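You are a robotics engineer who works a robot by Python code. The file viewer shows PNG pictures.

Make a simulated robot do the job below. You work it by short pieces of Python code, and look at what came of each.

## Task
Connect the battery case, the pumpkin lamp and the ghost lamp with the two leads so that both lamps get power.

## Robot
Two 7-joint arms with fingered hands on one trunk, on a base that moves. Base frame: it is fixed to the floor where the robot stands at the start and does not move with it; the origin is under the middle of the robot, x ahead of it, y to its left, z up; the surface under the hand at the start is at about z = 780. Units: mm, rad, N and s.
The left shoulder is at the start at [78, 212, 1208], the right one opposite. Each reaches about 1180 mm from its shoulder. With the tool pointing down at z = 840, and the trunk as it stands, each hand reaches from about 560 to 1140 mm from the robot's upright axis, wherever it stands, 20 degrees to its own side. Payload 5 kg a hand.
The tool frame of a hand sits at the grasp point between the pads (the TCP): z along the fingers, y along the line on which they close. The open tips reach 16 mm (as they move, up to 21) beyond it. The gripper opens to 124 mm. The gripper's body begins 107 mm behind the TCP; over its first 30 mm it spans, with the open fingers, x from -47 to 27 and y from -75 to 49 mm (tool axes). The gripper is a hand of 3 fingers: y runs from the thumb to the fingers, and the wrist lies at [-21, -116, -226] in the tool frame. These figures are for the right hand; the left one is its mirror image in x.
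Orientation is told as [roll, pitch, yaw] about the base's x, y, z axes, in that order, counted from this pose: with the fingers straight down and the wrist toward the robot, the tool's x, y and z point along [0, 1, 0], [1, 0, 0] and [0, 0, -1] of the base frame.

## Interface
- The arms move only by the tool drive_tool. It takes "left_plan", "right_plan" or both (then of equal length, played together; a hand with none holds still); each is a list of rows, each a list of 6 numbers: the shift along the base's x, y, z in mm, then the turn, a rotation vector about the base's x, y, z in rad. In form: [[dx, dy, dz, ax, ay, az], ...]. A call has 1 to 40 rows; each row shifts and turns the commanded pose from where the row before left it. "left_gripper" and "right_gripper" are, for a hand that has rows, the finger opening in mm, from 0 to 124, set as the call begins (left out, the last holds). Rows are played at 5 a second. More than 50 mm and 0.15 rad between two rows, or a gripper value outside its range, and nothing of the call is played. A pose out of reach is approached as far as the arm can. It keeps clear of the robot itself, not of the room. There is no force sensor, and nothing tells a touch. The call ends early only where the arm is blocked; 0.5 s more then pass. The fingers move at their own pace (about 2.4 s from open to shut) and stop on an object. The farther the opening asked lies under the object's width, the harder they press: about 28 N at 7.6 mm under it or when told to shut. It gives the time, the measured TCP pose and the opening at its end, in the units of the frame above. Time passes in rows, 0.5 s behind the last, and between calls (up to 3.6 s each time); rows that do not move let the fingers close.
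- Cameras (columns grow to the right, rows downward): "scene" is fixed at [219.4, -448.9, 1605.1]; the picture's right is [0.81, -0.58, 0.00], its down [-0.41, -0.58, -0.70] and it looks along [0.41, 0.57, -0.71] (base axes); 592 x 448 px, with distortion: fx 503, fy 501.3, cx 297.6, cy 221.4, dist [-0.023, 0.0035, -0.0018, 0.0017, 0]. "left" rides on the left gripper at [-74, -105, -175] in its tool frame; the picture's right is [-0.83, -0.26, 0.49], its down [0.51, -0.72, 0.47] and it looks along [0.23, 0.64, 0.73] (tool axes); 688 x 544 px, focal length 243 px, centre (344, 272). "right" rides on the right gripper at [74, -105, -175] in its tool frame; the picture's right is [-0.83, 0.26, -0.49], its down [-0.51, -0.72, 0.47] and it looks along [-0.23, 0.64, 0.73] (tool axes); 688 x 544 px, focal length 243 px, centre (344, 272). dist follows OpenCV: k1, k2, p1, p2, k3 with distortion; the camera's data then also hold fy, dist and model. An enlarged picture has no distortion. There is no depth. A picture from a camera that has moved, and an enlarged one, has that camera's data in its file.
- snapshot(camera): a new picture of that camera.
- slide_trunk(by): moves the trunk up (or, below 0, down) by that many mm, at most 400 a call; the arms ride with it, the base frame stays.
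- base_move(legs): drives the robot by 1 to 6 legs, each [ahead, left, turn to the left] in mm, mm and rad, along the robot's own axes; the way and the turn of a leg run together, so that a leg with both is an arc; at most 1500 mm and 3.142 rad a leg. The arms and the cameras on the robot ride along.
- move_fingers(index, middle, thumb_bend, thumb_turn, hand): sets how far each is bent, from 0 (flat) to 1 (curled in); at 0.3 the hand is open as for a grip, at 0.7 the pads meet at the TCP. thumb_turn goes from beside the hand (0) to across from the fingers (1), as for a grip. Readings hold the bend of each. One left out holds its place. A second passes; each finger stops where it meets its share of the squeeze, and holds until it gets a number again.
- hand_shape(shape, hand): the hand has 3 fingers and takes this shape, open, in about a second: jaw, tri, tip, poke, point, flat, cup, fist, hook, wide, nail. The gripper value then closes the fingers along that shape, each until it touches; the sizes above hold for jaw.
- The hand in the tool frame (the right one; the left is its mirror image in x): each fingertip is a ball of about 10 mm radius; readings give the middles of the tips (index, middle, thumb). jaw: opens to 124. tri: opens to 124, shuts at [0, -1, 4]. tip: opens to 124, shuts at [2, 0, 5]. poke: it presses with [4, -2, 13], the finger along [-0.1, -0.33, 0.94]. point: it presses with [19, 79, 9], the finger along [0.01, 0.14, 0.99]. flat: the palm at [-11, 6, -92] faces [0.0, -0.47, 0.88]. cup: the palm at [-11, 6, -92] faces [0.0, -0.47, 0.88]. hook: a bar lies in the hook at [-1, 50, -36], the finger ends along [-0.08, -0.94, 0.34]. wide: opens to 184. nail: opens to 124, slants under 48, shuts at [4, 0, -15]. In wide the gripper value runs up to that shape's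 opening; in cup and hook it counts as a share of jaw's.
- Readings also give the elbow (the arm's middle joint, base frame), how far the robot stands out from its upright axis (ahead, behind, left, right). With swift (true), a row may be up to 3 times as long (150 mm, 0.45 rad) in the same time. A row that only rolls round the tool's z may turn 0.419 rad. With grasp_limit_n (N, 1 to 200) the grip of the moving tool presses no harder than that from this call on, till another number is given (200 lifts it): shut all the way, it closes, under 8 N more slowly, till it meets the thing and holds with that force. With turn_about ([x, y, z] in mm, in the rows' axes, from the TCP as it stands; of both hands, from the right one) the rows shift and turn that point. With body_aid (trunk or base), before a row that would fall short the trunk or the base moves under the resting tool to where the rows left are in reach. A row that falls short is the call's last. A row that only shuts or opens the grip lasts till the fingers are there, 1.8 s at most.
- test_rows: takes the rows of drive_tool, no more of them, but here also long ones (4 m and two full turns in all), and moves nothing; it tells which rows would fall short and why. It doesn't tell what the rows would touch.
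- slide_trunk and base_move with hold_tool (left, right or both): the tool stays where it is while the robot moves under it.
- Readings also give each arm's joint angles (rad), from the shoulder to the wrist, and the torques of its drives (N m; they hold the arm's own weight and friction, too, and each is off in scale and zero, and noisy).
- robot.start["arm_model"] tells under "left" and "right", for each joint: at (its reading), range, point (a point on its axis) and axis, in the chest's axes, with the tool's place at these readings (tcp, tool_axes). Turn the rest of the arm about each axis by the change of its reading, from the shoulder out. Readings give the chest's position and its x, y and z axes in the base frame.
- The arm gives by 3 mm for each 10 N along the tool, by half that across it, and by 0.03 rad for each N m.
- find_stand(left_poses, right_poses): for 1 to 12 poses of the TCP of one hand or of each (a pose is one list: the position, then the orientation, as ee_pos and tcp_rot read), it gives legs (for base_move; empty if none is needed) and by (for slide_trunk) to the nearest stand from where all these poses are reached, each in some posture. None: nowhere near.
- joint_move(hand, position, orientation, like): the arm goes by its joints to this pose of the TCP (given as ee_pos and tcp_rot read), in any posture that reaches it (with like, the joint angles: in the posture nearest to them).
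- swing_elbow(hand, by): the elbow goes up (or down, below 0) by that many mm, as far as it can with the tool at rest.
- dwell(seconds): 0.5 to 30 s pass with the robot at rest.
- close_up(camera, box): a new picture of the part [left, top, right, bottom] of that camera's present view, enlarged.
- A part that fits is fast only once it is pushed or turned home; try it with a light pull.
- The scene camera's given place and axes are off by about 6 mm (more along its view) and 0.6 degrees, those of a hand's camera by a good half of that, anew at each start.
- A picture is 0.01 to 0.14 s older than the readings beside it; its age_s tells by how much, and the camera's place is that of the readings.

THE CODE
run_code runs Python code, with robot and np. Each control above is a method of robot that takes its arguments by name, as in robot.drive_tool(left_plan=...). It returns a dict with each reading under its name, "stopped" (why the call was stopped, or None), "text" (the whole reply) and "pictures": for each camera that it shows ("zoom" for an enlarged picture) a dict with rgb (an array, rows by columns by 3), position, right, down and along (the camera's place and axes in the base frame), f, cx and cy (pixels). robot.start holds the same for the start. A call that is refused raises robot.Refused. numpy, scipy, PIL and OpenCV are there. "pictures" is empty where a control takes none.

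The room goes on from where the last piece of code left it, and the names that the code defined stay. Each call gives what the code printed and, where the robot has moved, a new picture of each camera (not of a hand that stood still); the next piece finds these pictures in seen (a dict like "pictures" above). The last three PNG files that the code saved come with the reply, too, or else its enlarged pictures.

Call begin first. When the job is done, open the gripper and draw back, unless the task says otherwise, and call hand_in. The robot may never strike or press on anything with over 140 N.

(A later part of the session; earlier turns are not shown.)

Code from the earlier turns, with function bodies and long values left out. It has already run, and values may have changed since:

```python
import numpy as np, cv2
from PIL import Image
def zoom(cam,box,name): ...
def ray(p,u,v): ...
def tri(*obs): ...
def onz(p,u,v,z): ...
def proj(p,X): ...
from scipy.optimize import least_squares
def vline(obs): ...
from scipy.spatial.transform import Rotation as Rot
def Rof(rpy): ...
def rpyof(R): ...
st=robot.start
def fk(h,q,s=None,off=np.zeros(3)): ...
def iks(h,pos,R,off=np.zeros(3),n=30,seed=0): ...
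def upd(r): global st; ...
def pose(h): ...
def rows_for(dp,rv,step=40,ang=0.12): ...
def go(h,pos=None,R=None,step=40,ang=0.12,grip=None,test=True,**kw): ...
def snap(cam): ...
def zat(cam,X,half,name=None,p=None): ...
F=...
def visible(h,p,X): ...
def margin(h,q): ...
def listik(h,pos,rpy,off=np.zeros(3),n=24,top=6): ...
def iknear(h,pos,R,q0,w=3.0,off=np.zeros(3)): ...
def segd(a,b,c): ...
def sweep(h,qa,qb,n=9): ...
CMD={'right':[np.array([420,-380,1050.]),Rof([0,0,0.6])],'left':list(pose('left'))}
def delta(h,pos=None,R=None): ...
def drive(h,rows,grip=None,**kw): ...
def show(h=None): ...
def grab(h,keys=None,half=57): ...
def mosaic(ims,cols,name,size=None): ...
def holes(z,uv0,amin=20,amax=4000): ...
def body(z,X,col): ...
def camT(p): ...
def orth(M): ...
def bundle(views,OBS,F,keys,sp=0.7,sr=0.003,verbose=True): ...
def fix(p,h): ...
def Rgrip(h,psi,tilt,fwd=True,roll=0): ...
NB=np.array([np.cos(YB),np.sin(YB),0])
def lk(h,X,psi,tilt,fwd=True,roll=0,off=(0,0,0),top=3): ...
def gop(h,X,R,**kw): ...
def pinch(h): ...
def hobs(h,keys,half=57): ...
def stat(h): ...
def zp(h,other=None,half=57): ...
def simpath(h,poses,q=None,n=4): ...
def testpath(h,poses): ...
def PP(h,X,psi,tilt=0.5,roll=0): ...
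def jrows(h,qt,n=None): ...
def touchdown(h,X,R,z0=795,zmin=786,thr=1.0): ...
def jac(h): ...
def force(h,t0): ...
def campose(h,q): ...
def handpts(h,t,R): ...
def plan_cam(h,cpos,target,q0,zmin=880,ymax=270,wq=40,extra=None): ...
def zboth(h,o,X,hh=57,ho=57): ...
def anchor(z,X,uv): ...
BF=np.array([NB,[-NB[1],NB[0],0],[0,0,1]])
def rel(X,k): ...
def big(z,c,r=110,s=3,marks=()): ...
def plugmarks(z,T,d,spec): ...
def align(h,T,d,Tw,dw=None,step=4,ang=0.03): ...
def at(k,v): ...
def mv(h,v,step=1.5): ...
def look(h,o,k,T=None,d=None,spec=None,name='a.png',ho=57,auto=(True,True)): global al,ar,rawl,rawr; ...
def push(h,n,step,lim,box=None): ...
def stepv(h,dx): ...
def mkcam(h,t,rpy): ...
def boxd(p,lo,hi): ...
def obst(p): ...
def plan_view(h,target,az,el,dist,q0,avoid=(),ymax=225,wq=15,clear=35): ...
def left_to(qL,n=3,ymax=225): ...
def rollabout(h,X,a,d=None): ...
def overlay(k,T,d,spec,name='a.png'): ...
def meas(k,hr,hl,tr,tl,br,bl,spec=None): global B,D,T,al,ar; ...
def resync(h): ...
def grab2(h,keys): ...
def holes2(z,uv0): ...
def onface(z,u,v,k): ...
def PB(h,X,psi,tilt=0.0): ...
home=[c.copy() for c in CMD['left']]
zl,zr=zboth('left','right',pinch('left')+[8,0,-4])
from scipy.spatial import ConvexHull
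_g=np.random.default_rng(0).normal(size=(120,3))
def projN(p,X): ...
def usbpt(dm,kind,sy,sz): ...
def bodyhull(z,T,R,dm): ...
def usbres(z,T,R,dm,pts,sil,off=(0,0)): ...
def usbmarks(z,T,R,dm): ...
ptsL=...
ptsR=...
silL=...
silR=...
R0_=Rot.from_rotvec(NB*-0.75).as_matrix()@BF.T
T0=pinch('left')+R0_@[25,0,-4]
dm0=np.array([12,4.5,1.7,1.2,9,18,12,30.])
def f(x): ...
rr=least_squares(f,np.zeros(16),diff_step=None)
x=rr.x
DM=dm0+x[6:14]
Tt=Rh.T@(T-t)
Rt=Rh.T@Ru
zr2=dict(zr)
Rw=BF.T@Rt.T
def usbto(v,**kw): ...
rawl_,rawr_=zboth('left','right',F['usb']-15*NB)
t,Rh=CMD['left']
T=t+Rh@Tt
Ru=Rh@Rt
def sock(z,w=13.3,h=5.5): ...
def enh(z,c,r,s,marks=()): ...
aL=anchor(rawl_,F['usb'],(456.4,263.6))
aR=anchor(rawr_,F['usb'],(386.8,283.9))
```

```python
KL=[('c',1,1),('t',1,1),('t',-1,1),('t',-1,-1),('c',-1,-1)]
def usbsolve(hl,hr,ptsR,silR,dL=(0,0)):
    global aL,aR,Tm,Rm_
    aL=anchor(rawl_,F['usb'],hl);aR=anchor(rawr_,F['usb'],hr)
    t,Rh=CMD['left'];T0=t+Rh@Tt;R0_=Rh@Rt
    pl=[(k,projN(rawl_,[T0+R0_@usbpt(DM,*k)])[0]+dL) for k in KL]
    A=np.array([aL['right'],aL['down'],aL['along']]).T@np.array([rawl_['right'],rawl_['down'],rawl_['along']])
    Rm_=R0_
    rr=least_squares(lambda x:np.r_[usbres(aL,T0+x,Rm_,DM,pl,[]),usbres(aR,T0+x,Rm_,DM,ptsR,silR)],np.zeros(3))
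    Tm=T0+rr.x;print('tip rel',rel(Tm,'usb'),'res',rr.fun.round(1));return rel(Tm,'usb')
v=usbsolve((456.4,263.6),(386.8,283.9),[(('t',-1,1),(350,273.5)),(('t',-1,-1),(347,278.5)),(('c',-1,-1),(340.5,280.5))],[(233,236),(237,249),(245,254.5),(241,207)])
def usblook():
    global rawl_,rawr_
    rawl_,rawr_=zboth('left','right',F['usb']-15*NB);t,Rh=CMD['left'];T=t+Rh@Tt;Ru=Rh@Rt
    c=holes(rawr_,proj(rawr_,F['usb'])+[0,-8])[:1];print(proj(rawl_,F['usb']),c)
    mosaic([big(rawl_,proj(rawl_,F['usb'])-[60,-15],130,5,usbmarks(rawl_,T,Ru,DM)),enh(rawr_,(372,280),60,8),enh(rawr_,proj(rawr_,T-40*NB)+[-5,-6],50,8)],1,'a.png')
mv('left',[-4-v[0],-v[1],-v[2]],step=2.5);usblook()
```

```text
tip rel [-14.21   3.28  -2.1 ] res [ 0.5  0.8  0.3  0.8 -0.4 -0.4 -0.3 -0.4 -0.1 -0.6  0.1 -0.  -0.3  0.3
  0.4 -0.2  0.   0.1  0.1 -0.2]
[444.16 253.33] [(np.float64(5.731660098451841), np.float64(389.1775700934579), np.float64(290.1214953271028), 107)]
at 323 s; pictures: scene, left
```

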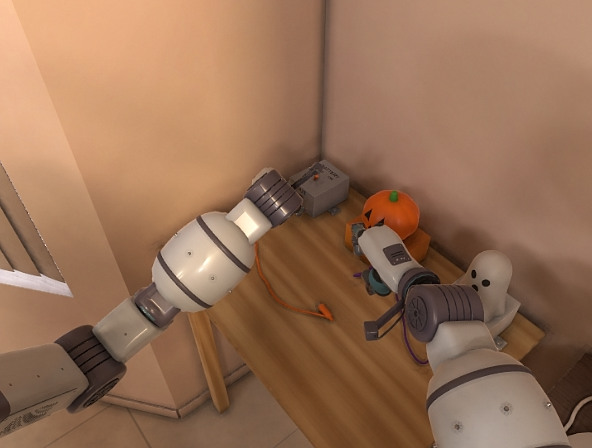

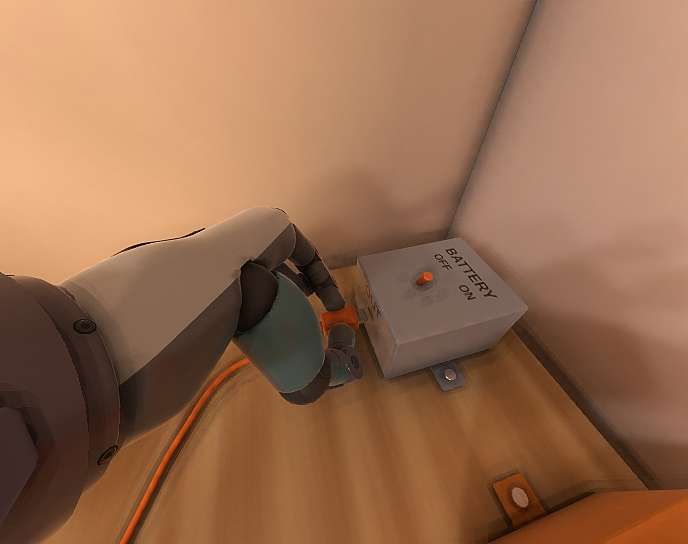

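View /workdir/runs/start0/a.png

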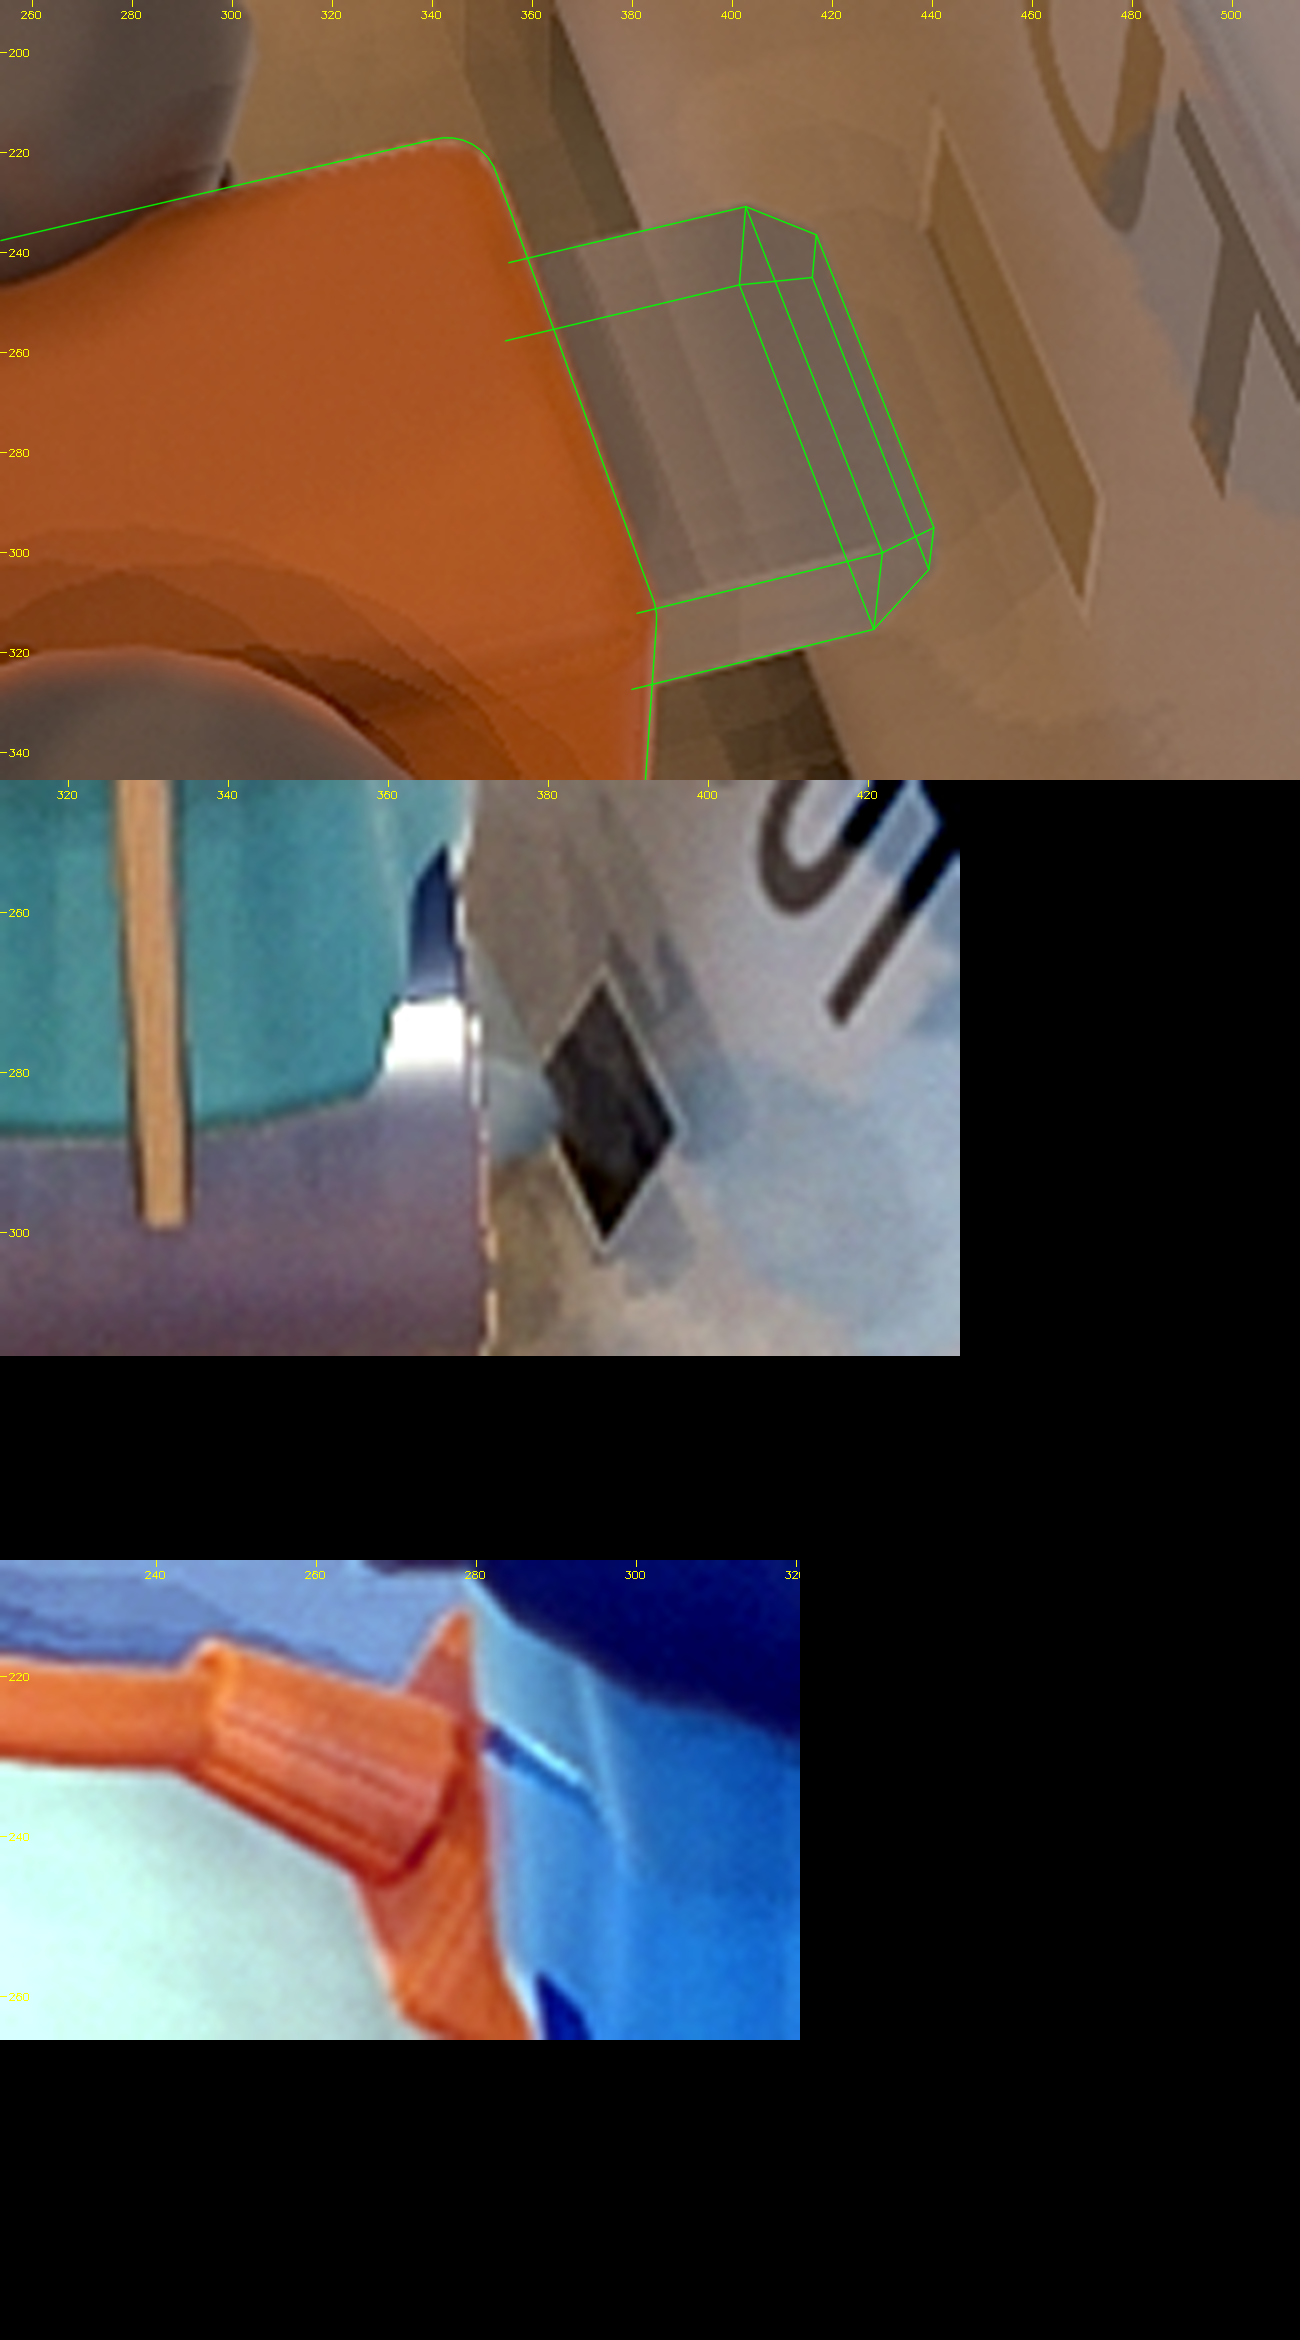

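```python
v=usbsolve((456.2,262.5),(387.1,284.8),[(('t',-1,1),(382,284)),(('t',-1,-1),(379.5,289))],[(266,247),(270.5,261),(277.5,265.5),(275,215)])
mv('left',[-1.2-v[0],-v[1],-v[2]],step=1.0)
tau0=np.array(st['left_joint torques'])
def push(h,n,step,lim,name='b.png'):
    ims=[]
    for i in range(n):
        r=mv(h,[step,0,0]);f=BF@force(h,tau0);print(i,pinch(h),f,st[h+'_fingertips'][0],st[h+'_fingertips'][2])
        ims.append(zp(h)['rgb'][130:420,(40 if h=='right' else 200):(500 if h=='right' else 660)])
        if np.linalg.norm(f)>lim or r['stopped']:break
    mosaic(ims,3,name)
if abs(v[1])<1.5 and abs(v[2])<1.5: push('left',5,1.2,8)
```

```text
tip rel [-4.55 -0.42  0.58] res [ 0.3  0.6  0.2  0.6 -0.4 -0.3 -0.3 -0.3 -0.1 -0.5 -0.   0.1 -0.9  0.3
  0.2  0.6  0.5  0.6]
0 [700.03 247.24 824.73] [-2.39 -2.05  1.97] [-5.3, 13.9, -14.1] [-4.2, -20.4, -16.5]
1 [701.23 247.3  824.73] [-2.99 -0.82  1.26] [-5.3, 13.9, -14.1] [-4.2, -20.4, -16.5]
2 [702.42 247.35 824.73] [-6.22 -2.63  2.29] [-6.2, 13.0, -14.4] [-4.2, -20.4, -16.5]
3 [703.62 247.4  824.73] [-3.63  0.05  1.18] [-6.2, 13.0, -14.4] [-2.7, -18.9, -17.4]
4 [704.82 247.45 824.73] [-6.85 -0.79  0.63] [-5.2, 12.7, -13.9] [-2.7, -18.9, -17.4]
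at 327 s; pictures: scene, left, b.png
```

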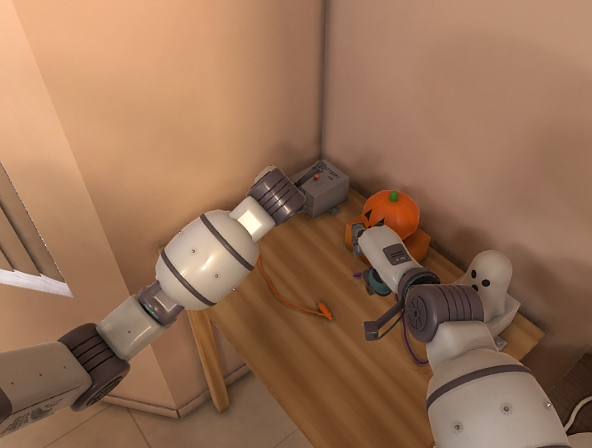

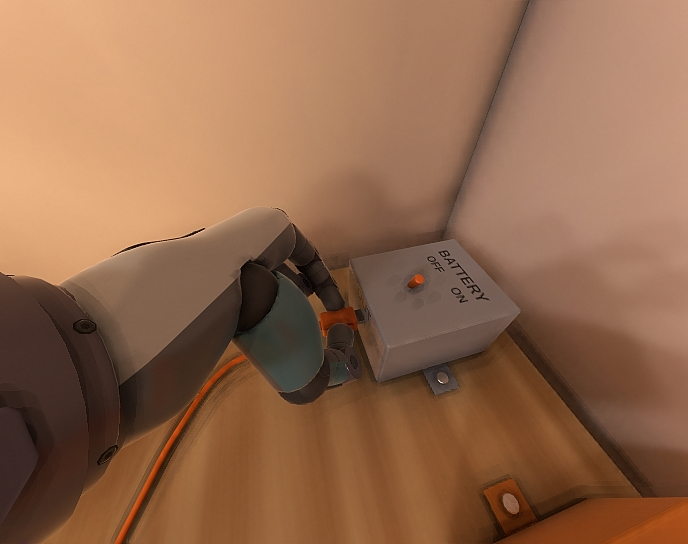

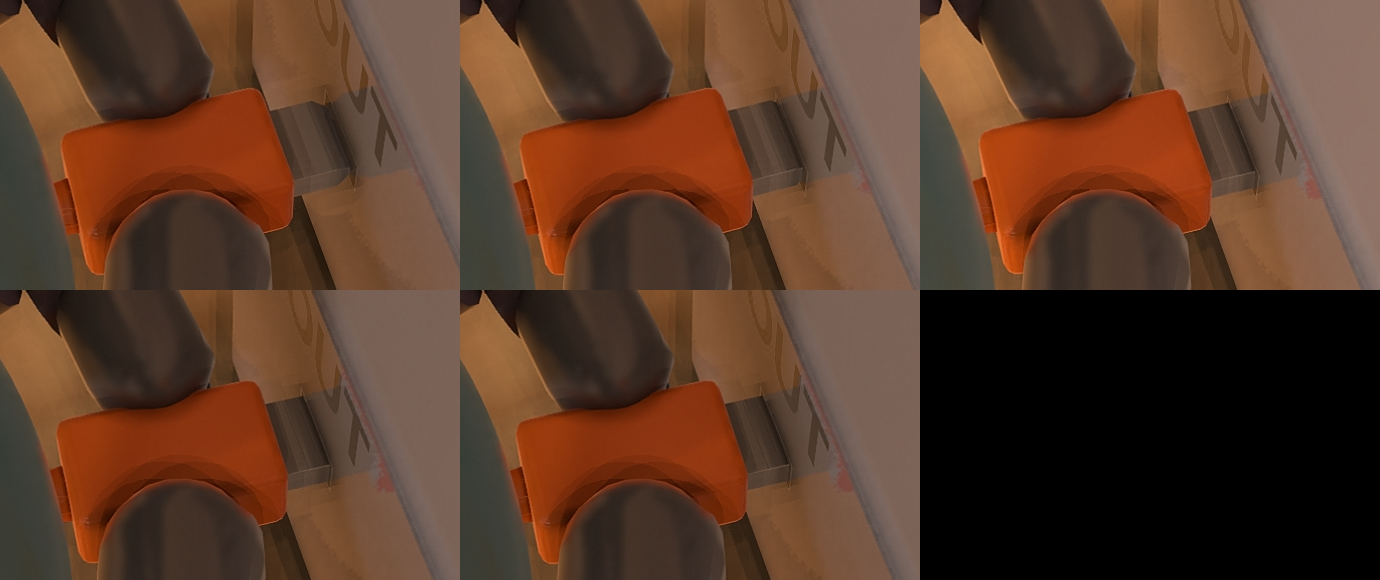

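```python
push('left',6,1.2,17,'b2.png')
```

```text
0 [706.02 247.51 824.73] [-8.75 -0.73  1.44] [-5.1, 13.9, -14.4] [-2.7, -18.9, -17.4]
1 [707.22 247.56 824.73] [-9.8  -1.36  1.39] [-5.1, 13.9, -14.4] [-2.7, -18.9, -17.4]
2 [708.42 247.61 824.73] [-11.6   -0.03   0.23] [-5.1, 13.9, -14.4] [-2.4, -18.6, -16.7]
3 [709.62 247.66 824.73] [-13.96  -0.81   0.43] [-5.1, 13.9, -14.4] [-2.4, -18.6, -16.7]
4 [710.82 247.72 824.73] [-9.96  0.1   0.66] [-5.1, 13.9, -14.4] [-2.4, -18.6, -16.7]
5 [712.02 247.77 824.73] [-10.04  -1.24  -0.22] [-4.8, 13.1, -14.0] [-2.8, -19.8, -17.2]
at 330 s; pictures: scene, left, b2.png
```

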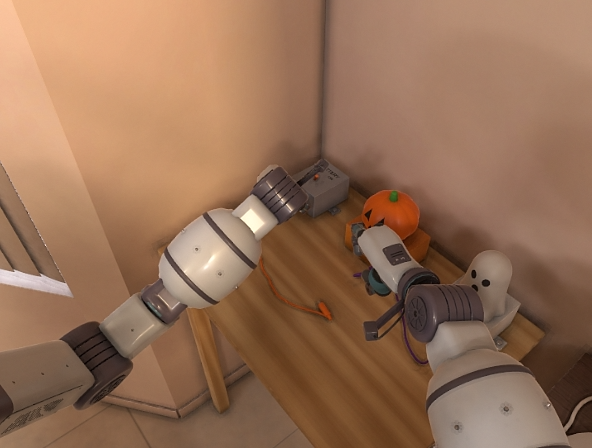

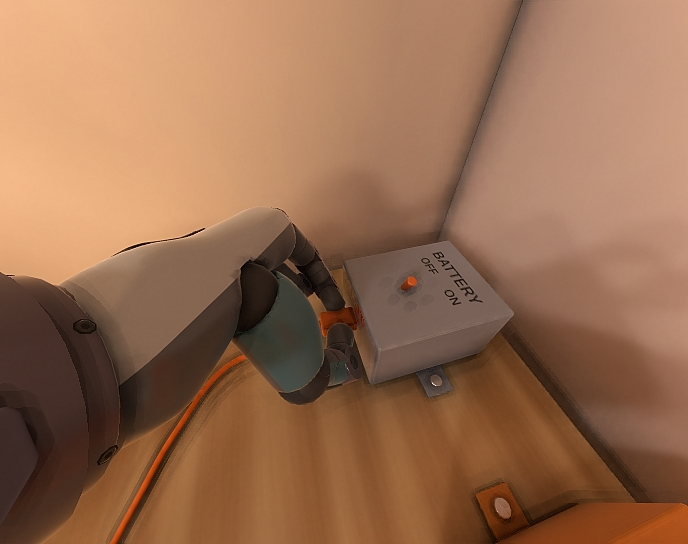

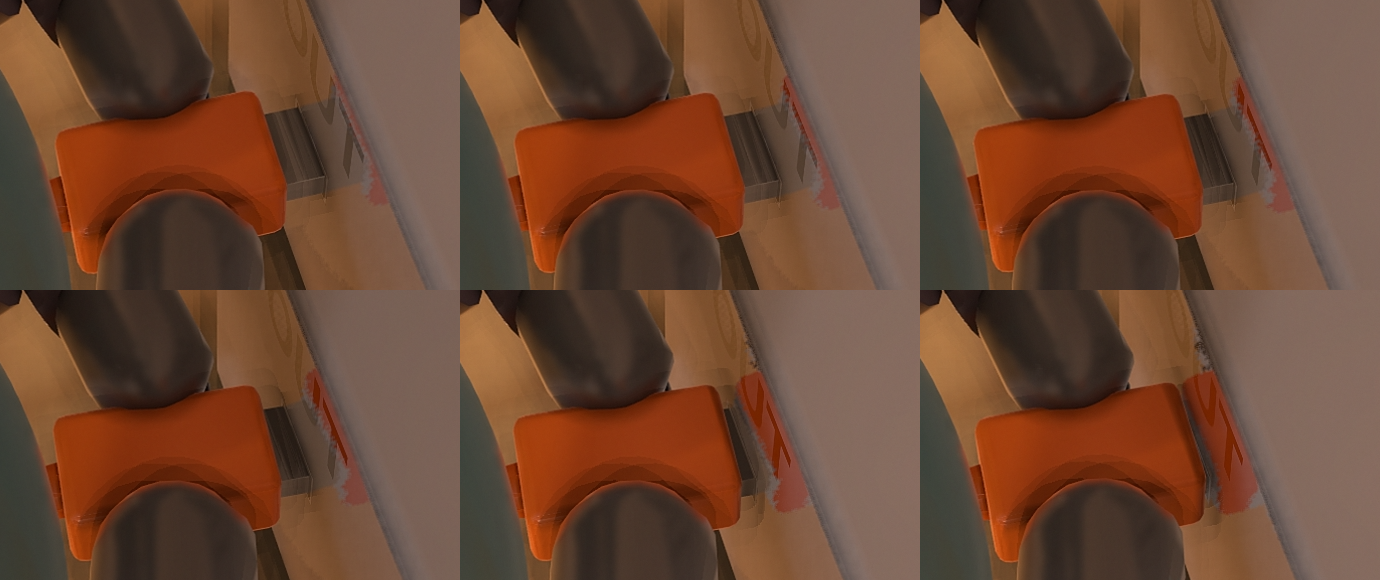

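```python
ims=[]
def stepv(h,dx):
    mv(h,[dx,0,0]);f=BF@force(h,tau0);print(pinch(h),f,st[h+'_finger_gap']);ims.append(zp(h)['rgb'][130:420,200:660]);return f
for i in range(4):
    f=stepv('left',0.9)
    if f[0]<-16:break
for i in range(9):
    f=stepv('left',-1.2)
    if f[0]>1.5:break
mosaic(ims,3,'b3.png')
```

```text
[712.91 247.81 824.73] [-16.46  -3.26   1.26] 10.4
[711.72 247.75 824.73] [-10.05  -1.83   0.38] 10.4
[710.52 247.7  824.73] [-5.87 -1.05  0.  ] 10.3
[709.32 247.65 824.73] [-3.47 -1.95  1.6 ] 9.8
[708.12 247.6  824.73] [-0.77 -1.22  1.28] 10.4
[706.92 247.55 824.73] [ 1.76 -1.26  0.85] 10.4
at 333 s; pictures: scene, b3.png
```

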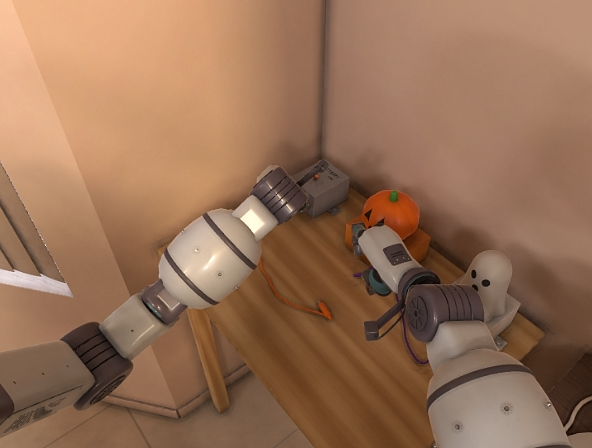

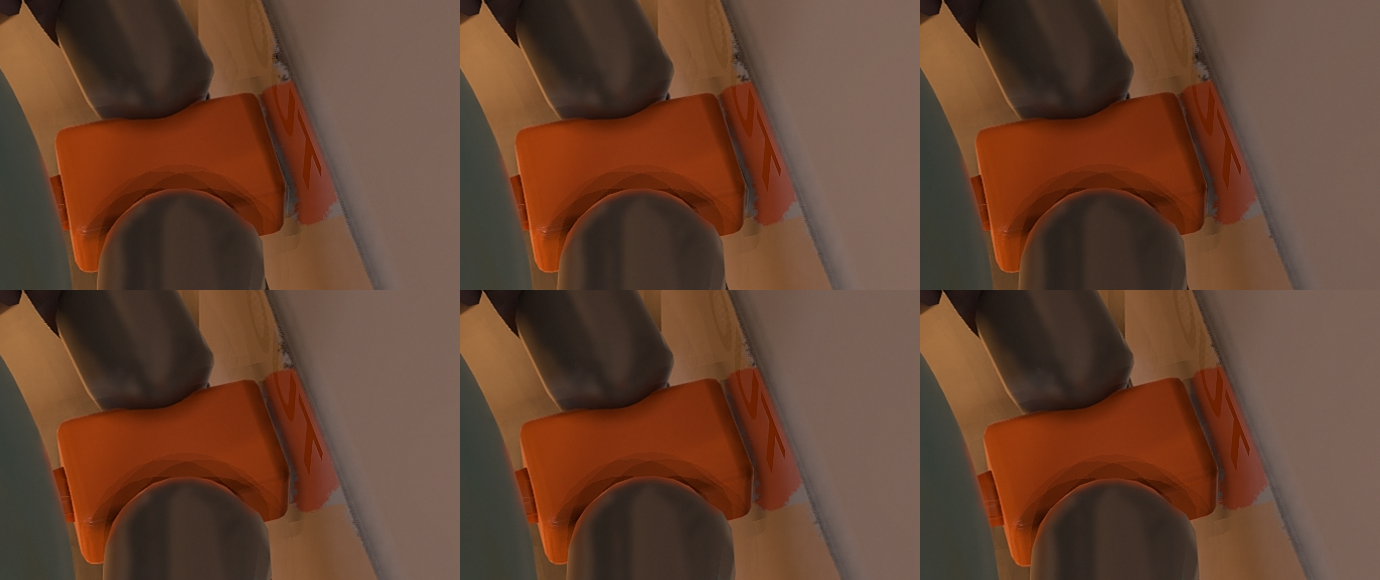

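```python
ims=[]
mv('left',[0,-0.4,0])
for i in range(7):
    f=stepv('left',1.1)
    if f[0]<-17:break
for i in range(6):
    f=stepv('left',-1.3)
    if f[0]>-1.5:break
drive('left',[[0]*6]*6,32);stat('left');a=zp('left')['rgb']
t,R=CMD['left'];go('left',t-28*R[:,2],step=5)
go('left',CMD['left'][0]+[-50,-10,40],step=15)
c=zat('right',F['usb']-15*NB,40,p=fix(snap('right'),'right'))['rgb']
mosaic([a,c],2,'b4.png');show('left')
```

```text
[708.04 247.19 824.73] [-1.02 -1.21  1.25] 10.7
[709.14 247.24 824.73] [-5.04 -1.28  0.56] 10.8
[710.23 247.29 824.73] [-5.15 -0.34  0.46] 10.1
[711.33 247.34 824.73] [-10.8    0.46  -0.89] 10.2
[712.43 247.39 824.73] [-14.76  -1.07   0.41] 10.1
[713.53 247.43 824.73] [-18.34  -2.31   0.15] 10.1
[712.23 247.38 824.73] [-13.5   -0.87  -0.27] 10.1
[710.93 247.32 824.73] [-11.02  -1.21   0.66] 10.1
[709.64 247.26 824.73] [-6.77  0.28  0.28] 10.1
[708.34 247.21 824.73] [-2.34  0.87 -0.23] 9.7
[707.04 247.15 824.73] [ 1.36  2.3  -0.16] 9.6
pinch [707.04 247.15 824.73] fk-cmd [ 0.23  0.22 -1.36] rd-cmd [-0.04  0.71 -0.99] tau [44.77 19.71  4.41 10.19 -1.13  2.09 -0.1 ] tips [-4.0, 26.5, -14.1] [-2.9, -26.8, -16.9] gap 33.0
left cmd [646.98 236.44 873.85] [-0.536, -0.031, 1.614] read [647.2 237.4 873. ] [-0.541, -0.033, 1.612] gap 33.0 elbow [140. 130. 822.] q [ 0.85  0.49  0.07  1.86 -0.2  -1.7   1.6 ]
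at 344 s; pictures: scene, left, b4.png
```

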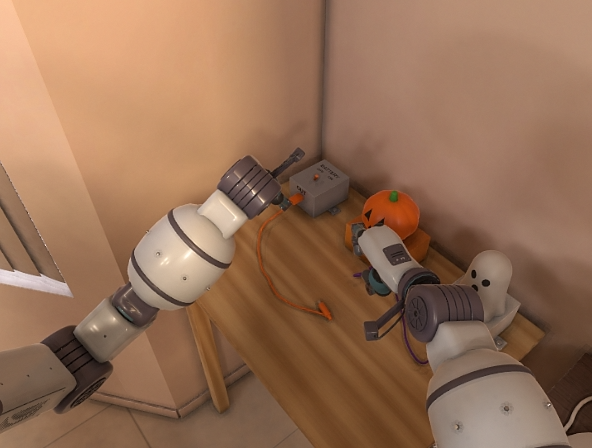

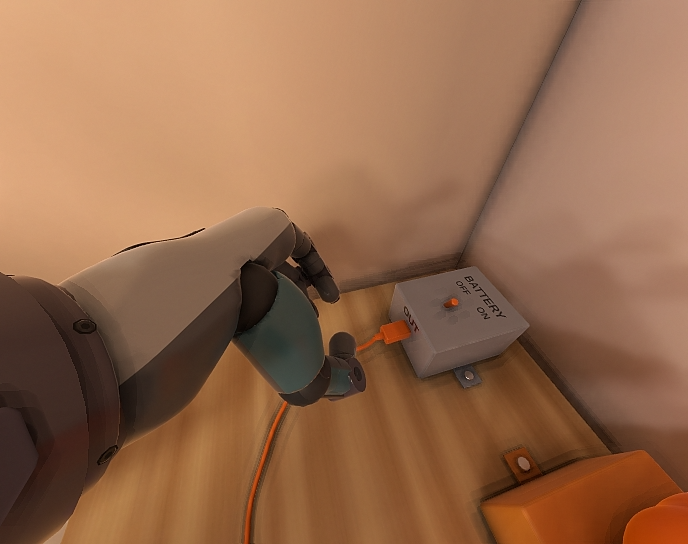

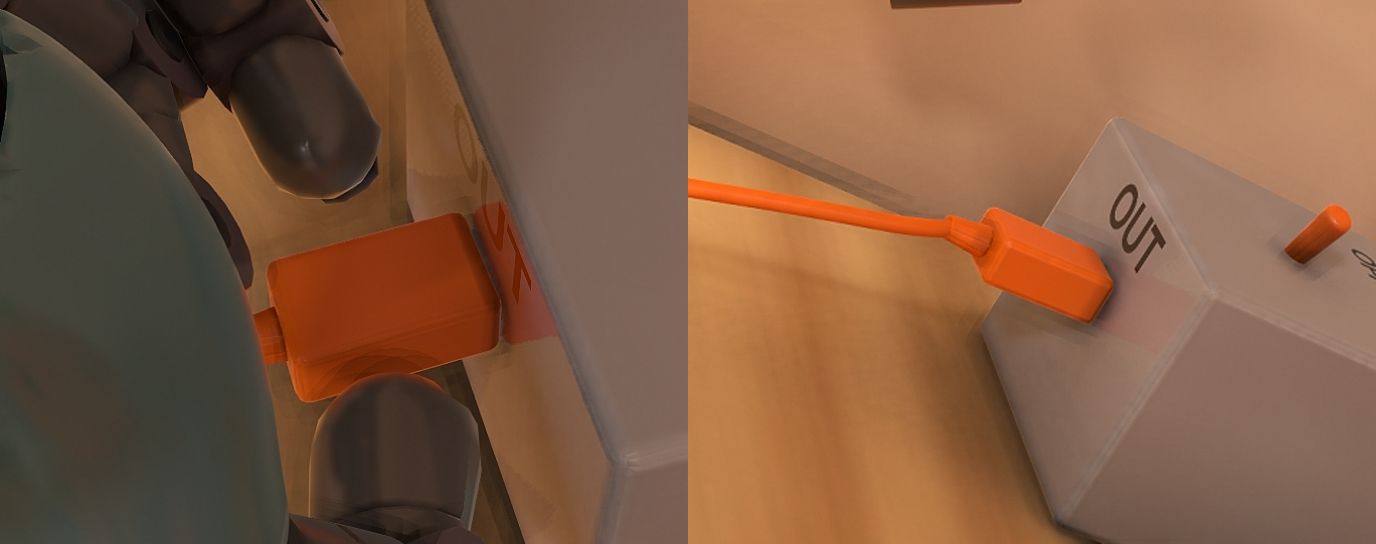

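```python
go('right',[560,-230,970],[0.1,-0.2,0.7],step=25,ang=0.08);go('right',[520,-330,1000],[0.1,-0.1,0.5],step=25,ang=0.08);show('right')
for p_,R_ in [PP('left',[600,150,900],-40,0.3),PB('left',[580,60,890],80,0.0)]:
    r=go('left',p_,R_,step=20,ang=0.09,grip=26);show('left')
Ln=fix(snap('left'),'left');Rn=fix(snap('right'),'right')
z1=fix(zat('left',[575,-22,787],57,'a1.png',p=Ln),'left');z2=fix(zat('right',[575,-22,787],57,'a2.png',p=Rn),'right')
```

```text
right cmd [ 520. -330. 1000.] [0.1, -0.1, 0.5] read [ 519.1 -330.3 1000.3] [0.103, -0.103, 0.502] gap 27.0 elbow [ 301. -845. 1084.] q [ 1.69  0.81 -1.12  2.26  0.95 -1.3   0.9 ]
left cmd [600.47 149.61 884.49] [-0.3, 0.0, 0.873] read [600.1 151.6 884.1] [-0.298, -0.002, 0.876] gap 25.5 elbow [ 98. 197. 849.] q [ 0.76  0.66  0.07  2.03  0.32 -1.66  1.08]
left cmd [580.69  63.94 875.  ] [-0.0, -0.0, -0.175] read [581.3  66.1 875.2] [0.001, -0.005, -0.172] gap 25.5 elbow [ 98. 259. 915.] q [ 0.81  0.85 -0.12  2.02  0.83 -1.42  0.26]
at 353 s; pictures: scene, right, left, a1.png, a2.png
```

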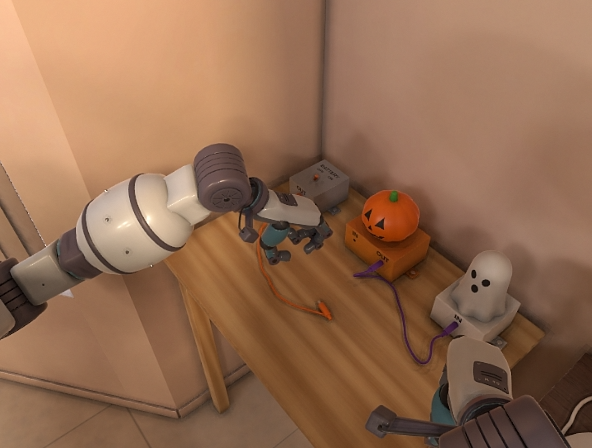

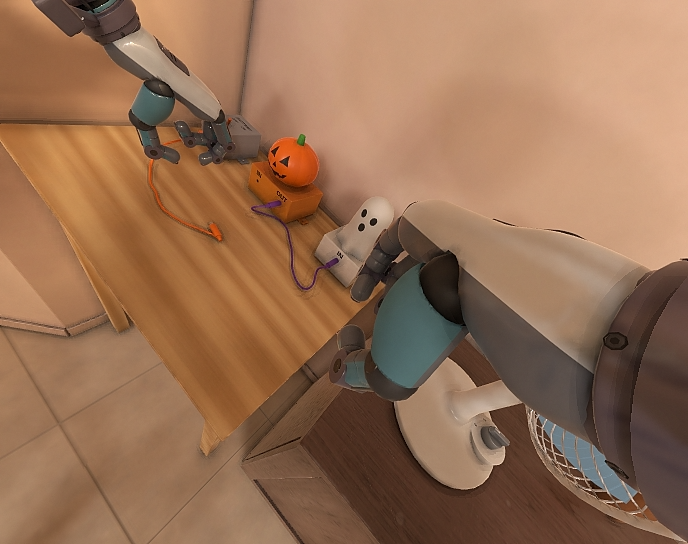

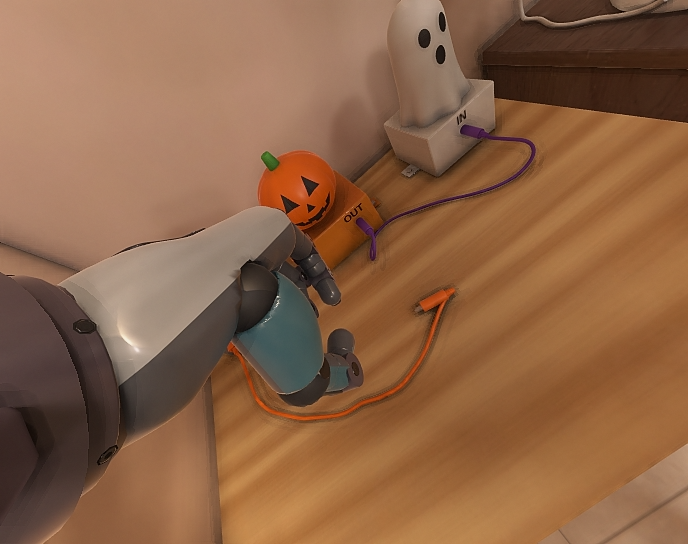

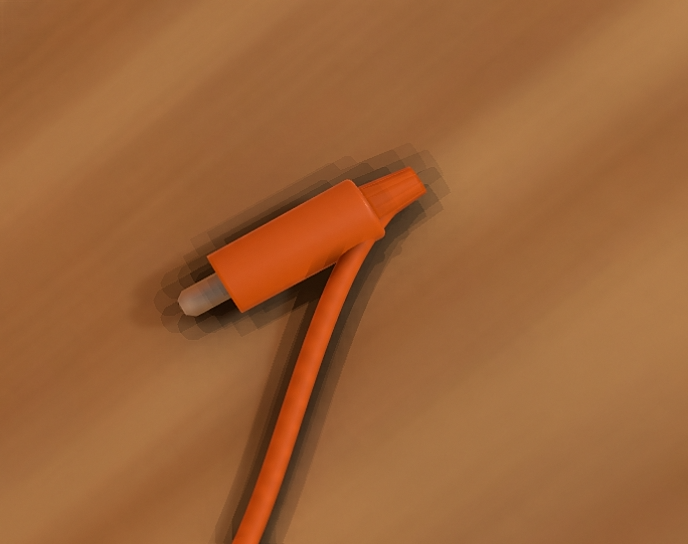

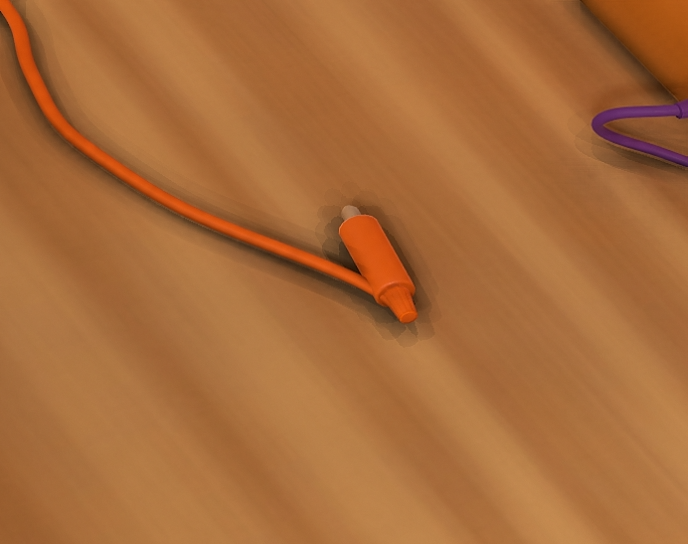

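```python
upd(robot.swing_elbow(hand='left',by=-90));show('left')
tip=onz(z1,183,306,787);fr=onz(z1,224,285,787);bk=onz(z1,366,208,787);rl=onz(z1,420,180,787)
print(tri((z1,183,306),(z2,348,209)),tri((z1,420,180),(z2,409,318)))
d=(tip-bk)/np.linalg.norm(tip-bk);n=np.array([-d[1],d[0],0]);psi=np.degrees(np.arctan2(d[1],d[0]));print(tip,fr,bk,rl,psi,[(tip-a)@d for a in (fr,bk,rl)])
for uv in [(352,255),(335,290),(315,345),(298,395),(272,480),(247,540)]:
    c=onz(z1,*uv,782.6);print('behind tip %.1f, left %.1f'%((tip-c)@d,(c-tip)@n))
```

```text
left cmd [580.69  63.94 875.  ] [-0.0, -0.0, -0.175] read [581.3  66.3 875.1] [-0.002, -0.004, -0.173] gap 25.5 elbow [120. 158. 830.] q [ 0.81  0.55  0.1   2.02  0.66 -1.64  0.02]
(array([590.07,   4.48, 786.56]), [0.8, 0.8]) (array([582.37, -43.58, 786.19]), [1.15, 1.15])
[588.98   4.54 787.  ] [587.38  -3.9  787.  ] [582.68 -32.78 787.  ] [580.75 -43.24 787.  ] 80.41147877227007 [np.float64(8.595580944468248), np.float64(37.85268831008982), np.float64(48.49031169475071)]
behind tip 31.3, left 4.8
behind tip 25.3, left 9.3
behind tip 17.0, left 16.8
behind tip 9.8, left 23.5
behind tip -1.6, left 34.9
behind tip -10.5, left 42.2
at 355 s; pictures: scene
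```

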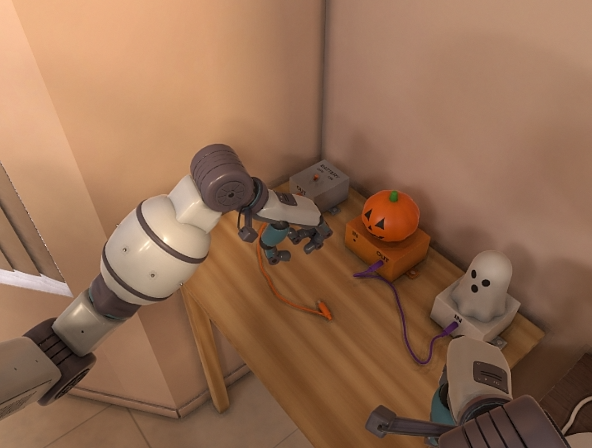

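```python
C=tip-29.5*d
p_,R_=PB('left',[C[0],C[1],840],psi,0.0);go('left',p_,R_,step=20,grip=28)
p_,R_=PB('left',[C[0],C[1],810],psi,0.0);go('left',p_,R_,step=10);show('left')
z1=zp('left');Image.fromarray(z1['rgb']).save('a3.png');print(proj(z1,tip),proj(z1,bk),proj(z1,rl))
```

```text
left cmd [584.74 -20.6  795.  ] [-0.0, 0.0, -0.167] read [585.4 -19.9 794.2] [-0.002, -0.003, -0.165] gap 27.4 elbow [103. 106. 794.] q [ 0.74  0.45 -0.04  2.02  0.48 -1.53  0.09]
[270.77 413.39] [475.56 300.34] [536.41 267.83]
at 358 s; pictures: scene, left, a3.png
```

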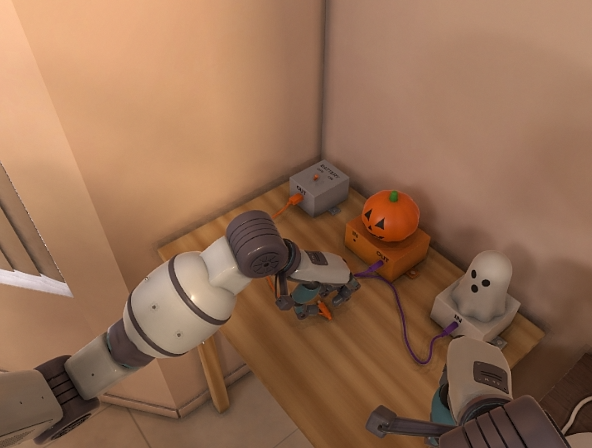

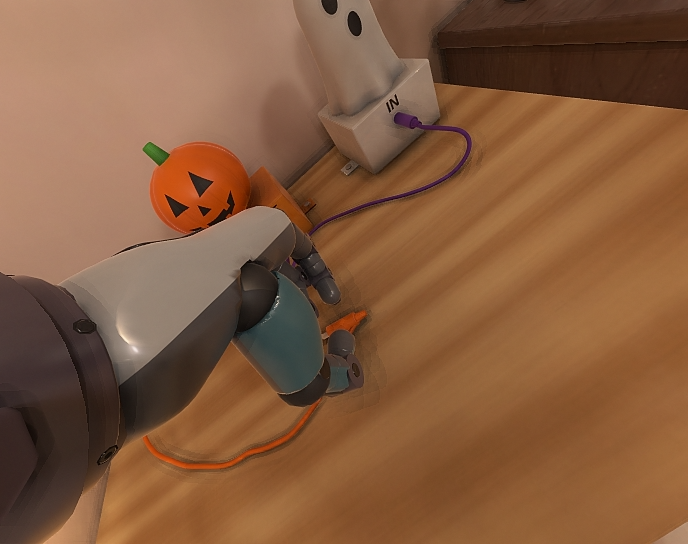

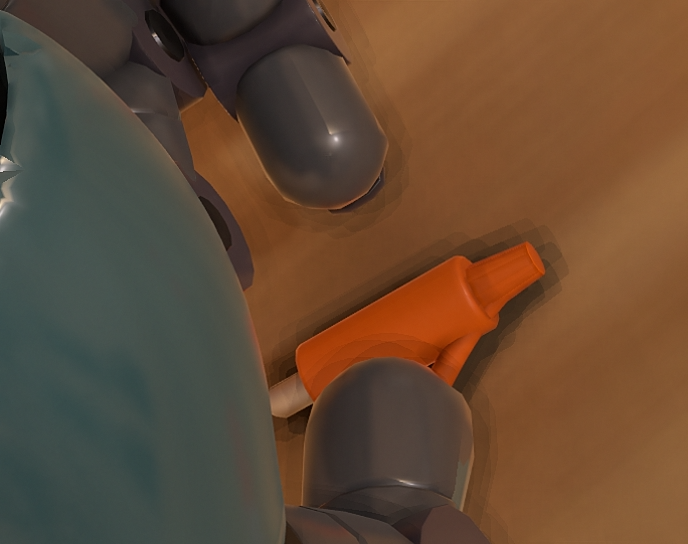

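```python
C=onz(z1,536,258,787)+19*d;print(C)
touchdown('left',C,R_,zmin=787)
ims=[zp('left')['rgb']]
drive('left',[[0]*6]*7,0,grasp_limit_n=6);stat('left');ims.append(zp('left')['rgb'])
drive('left',[[0,0,3,0,0,0]]*2);drive('left',[[0]*6]*3,0,grasp_limit_n=10);stat('left');ims.append(zp('left')['rgb'])
drive('left',[[0,3,8,0,0,0]]*8);stat('left');ims.append(zp('left')['rgb'])
mosaic(ims,2,'a4.png')
z2=fix(zat('right',pinch('left')-[0,0,25],70,'a5.png',p=fix(snap('right'),'right')),'right')
```

```text
[585.29 -25.24 787.  ]
z 793.5 F [ 0.38 -0.02 -0.82]
z 792.0 F [-0.25  0.24 -0.36]
z 790.5 F [ 1.15 -0.22  1.32]
z 789.0 F [ 2.35 -0.73  1.29]
z 787.5 F [1.44 0.74 4.61]
pinch [585.29 -25.24 787.5 ] fk-cmd [1.03 1.96 0.17] rd-cmd [0.85 1.29 1.6 ] tau [30.78 13.57  4.09  7.46 -0.22  1.31 -0.18] tips [-6.1, 13.8, -15.6] [-2.3, -14.6, -16.6] gap 9.4
pinch [585.29 -25.24 793.5 ] fk-cmd [ 1.09  2.08 -1.46] rd-cmd [ 0.55  0.89 -0.4 ] tau [34.25 13.86  5.93 10.15  0.08  2.16 -0.1 ] tips [-5.8, 13.3, -14.1] [-2.5, -14.3, -16.1] gap 5.5
pinch [585.29  -1.24 857.5 ] fk-cmd [ 1.14  2.4  -0.59] rd-cmd [ 0.25  1.59 -1.  ] tau [37.24 16.01  4.58  9.17 -0.01  2.05 -0.03] tips [-5.8, 13.3, -14.1] [-2.5, -14.3, -16.1] gap 5.4
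at 367 s; pictures: scene, left, a4.png, a5.png
```

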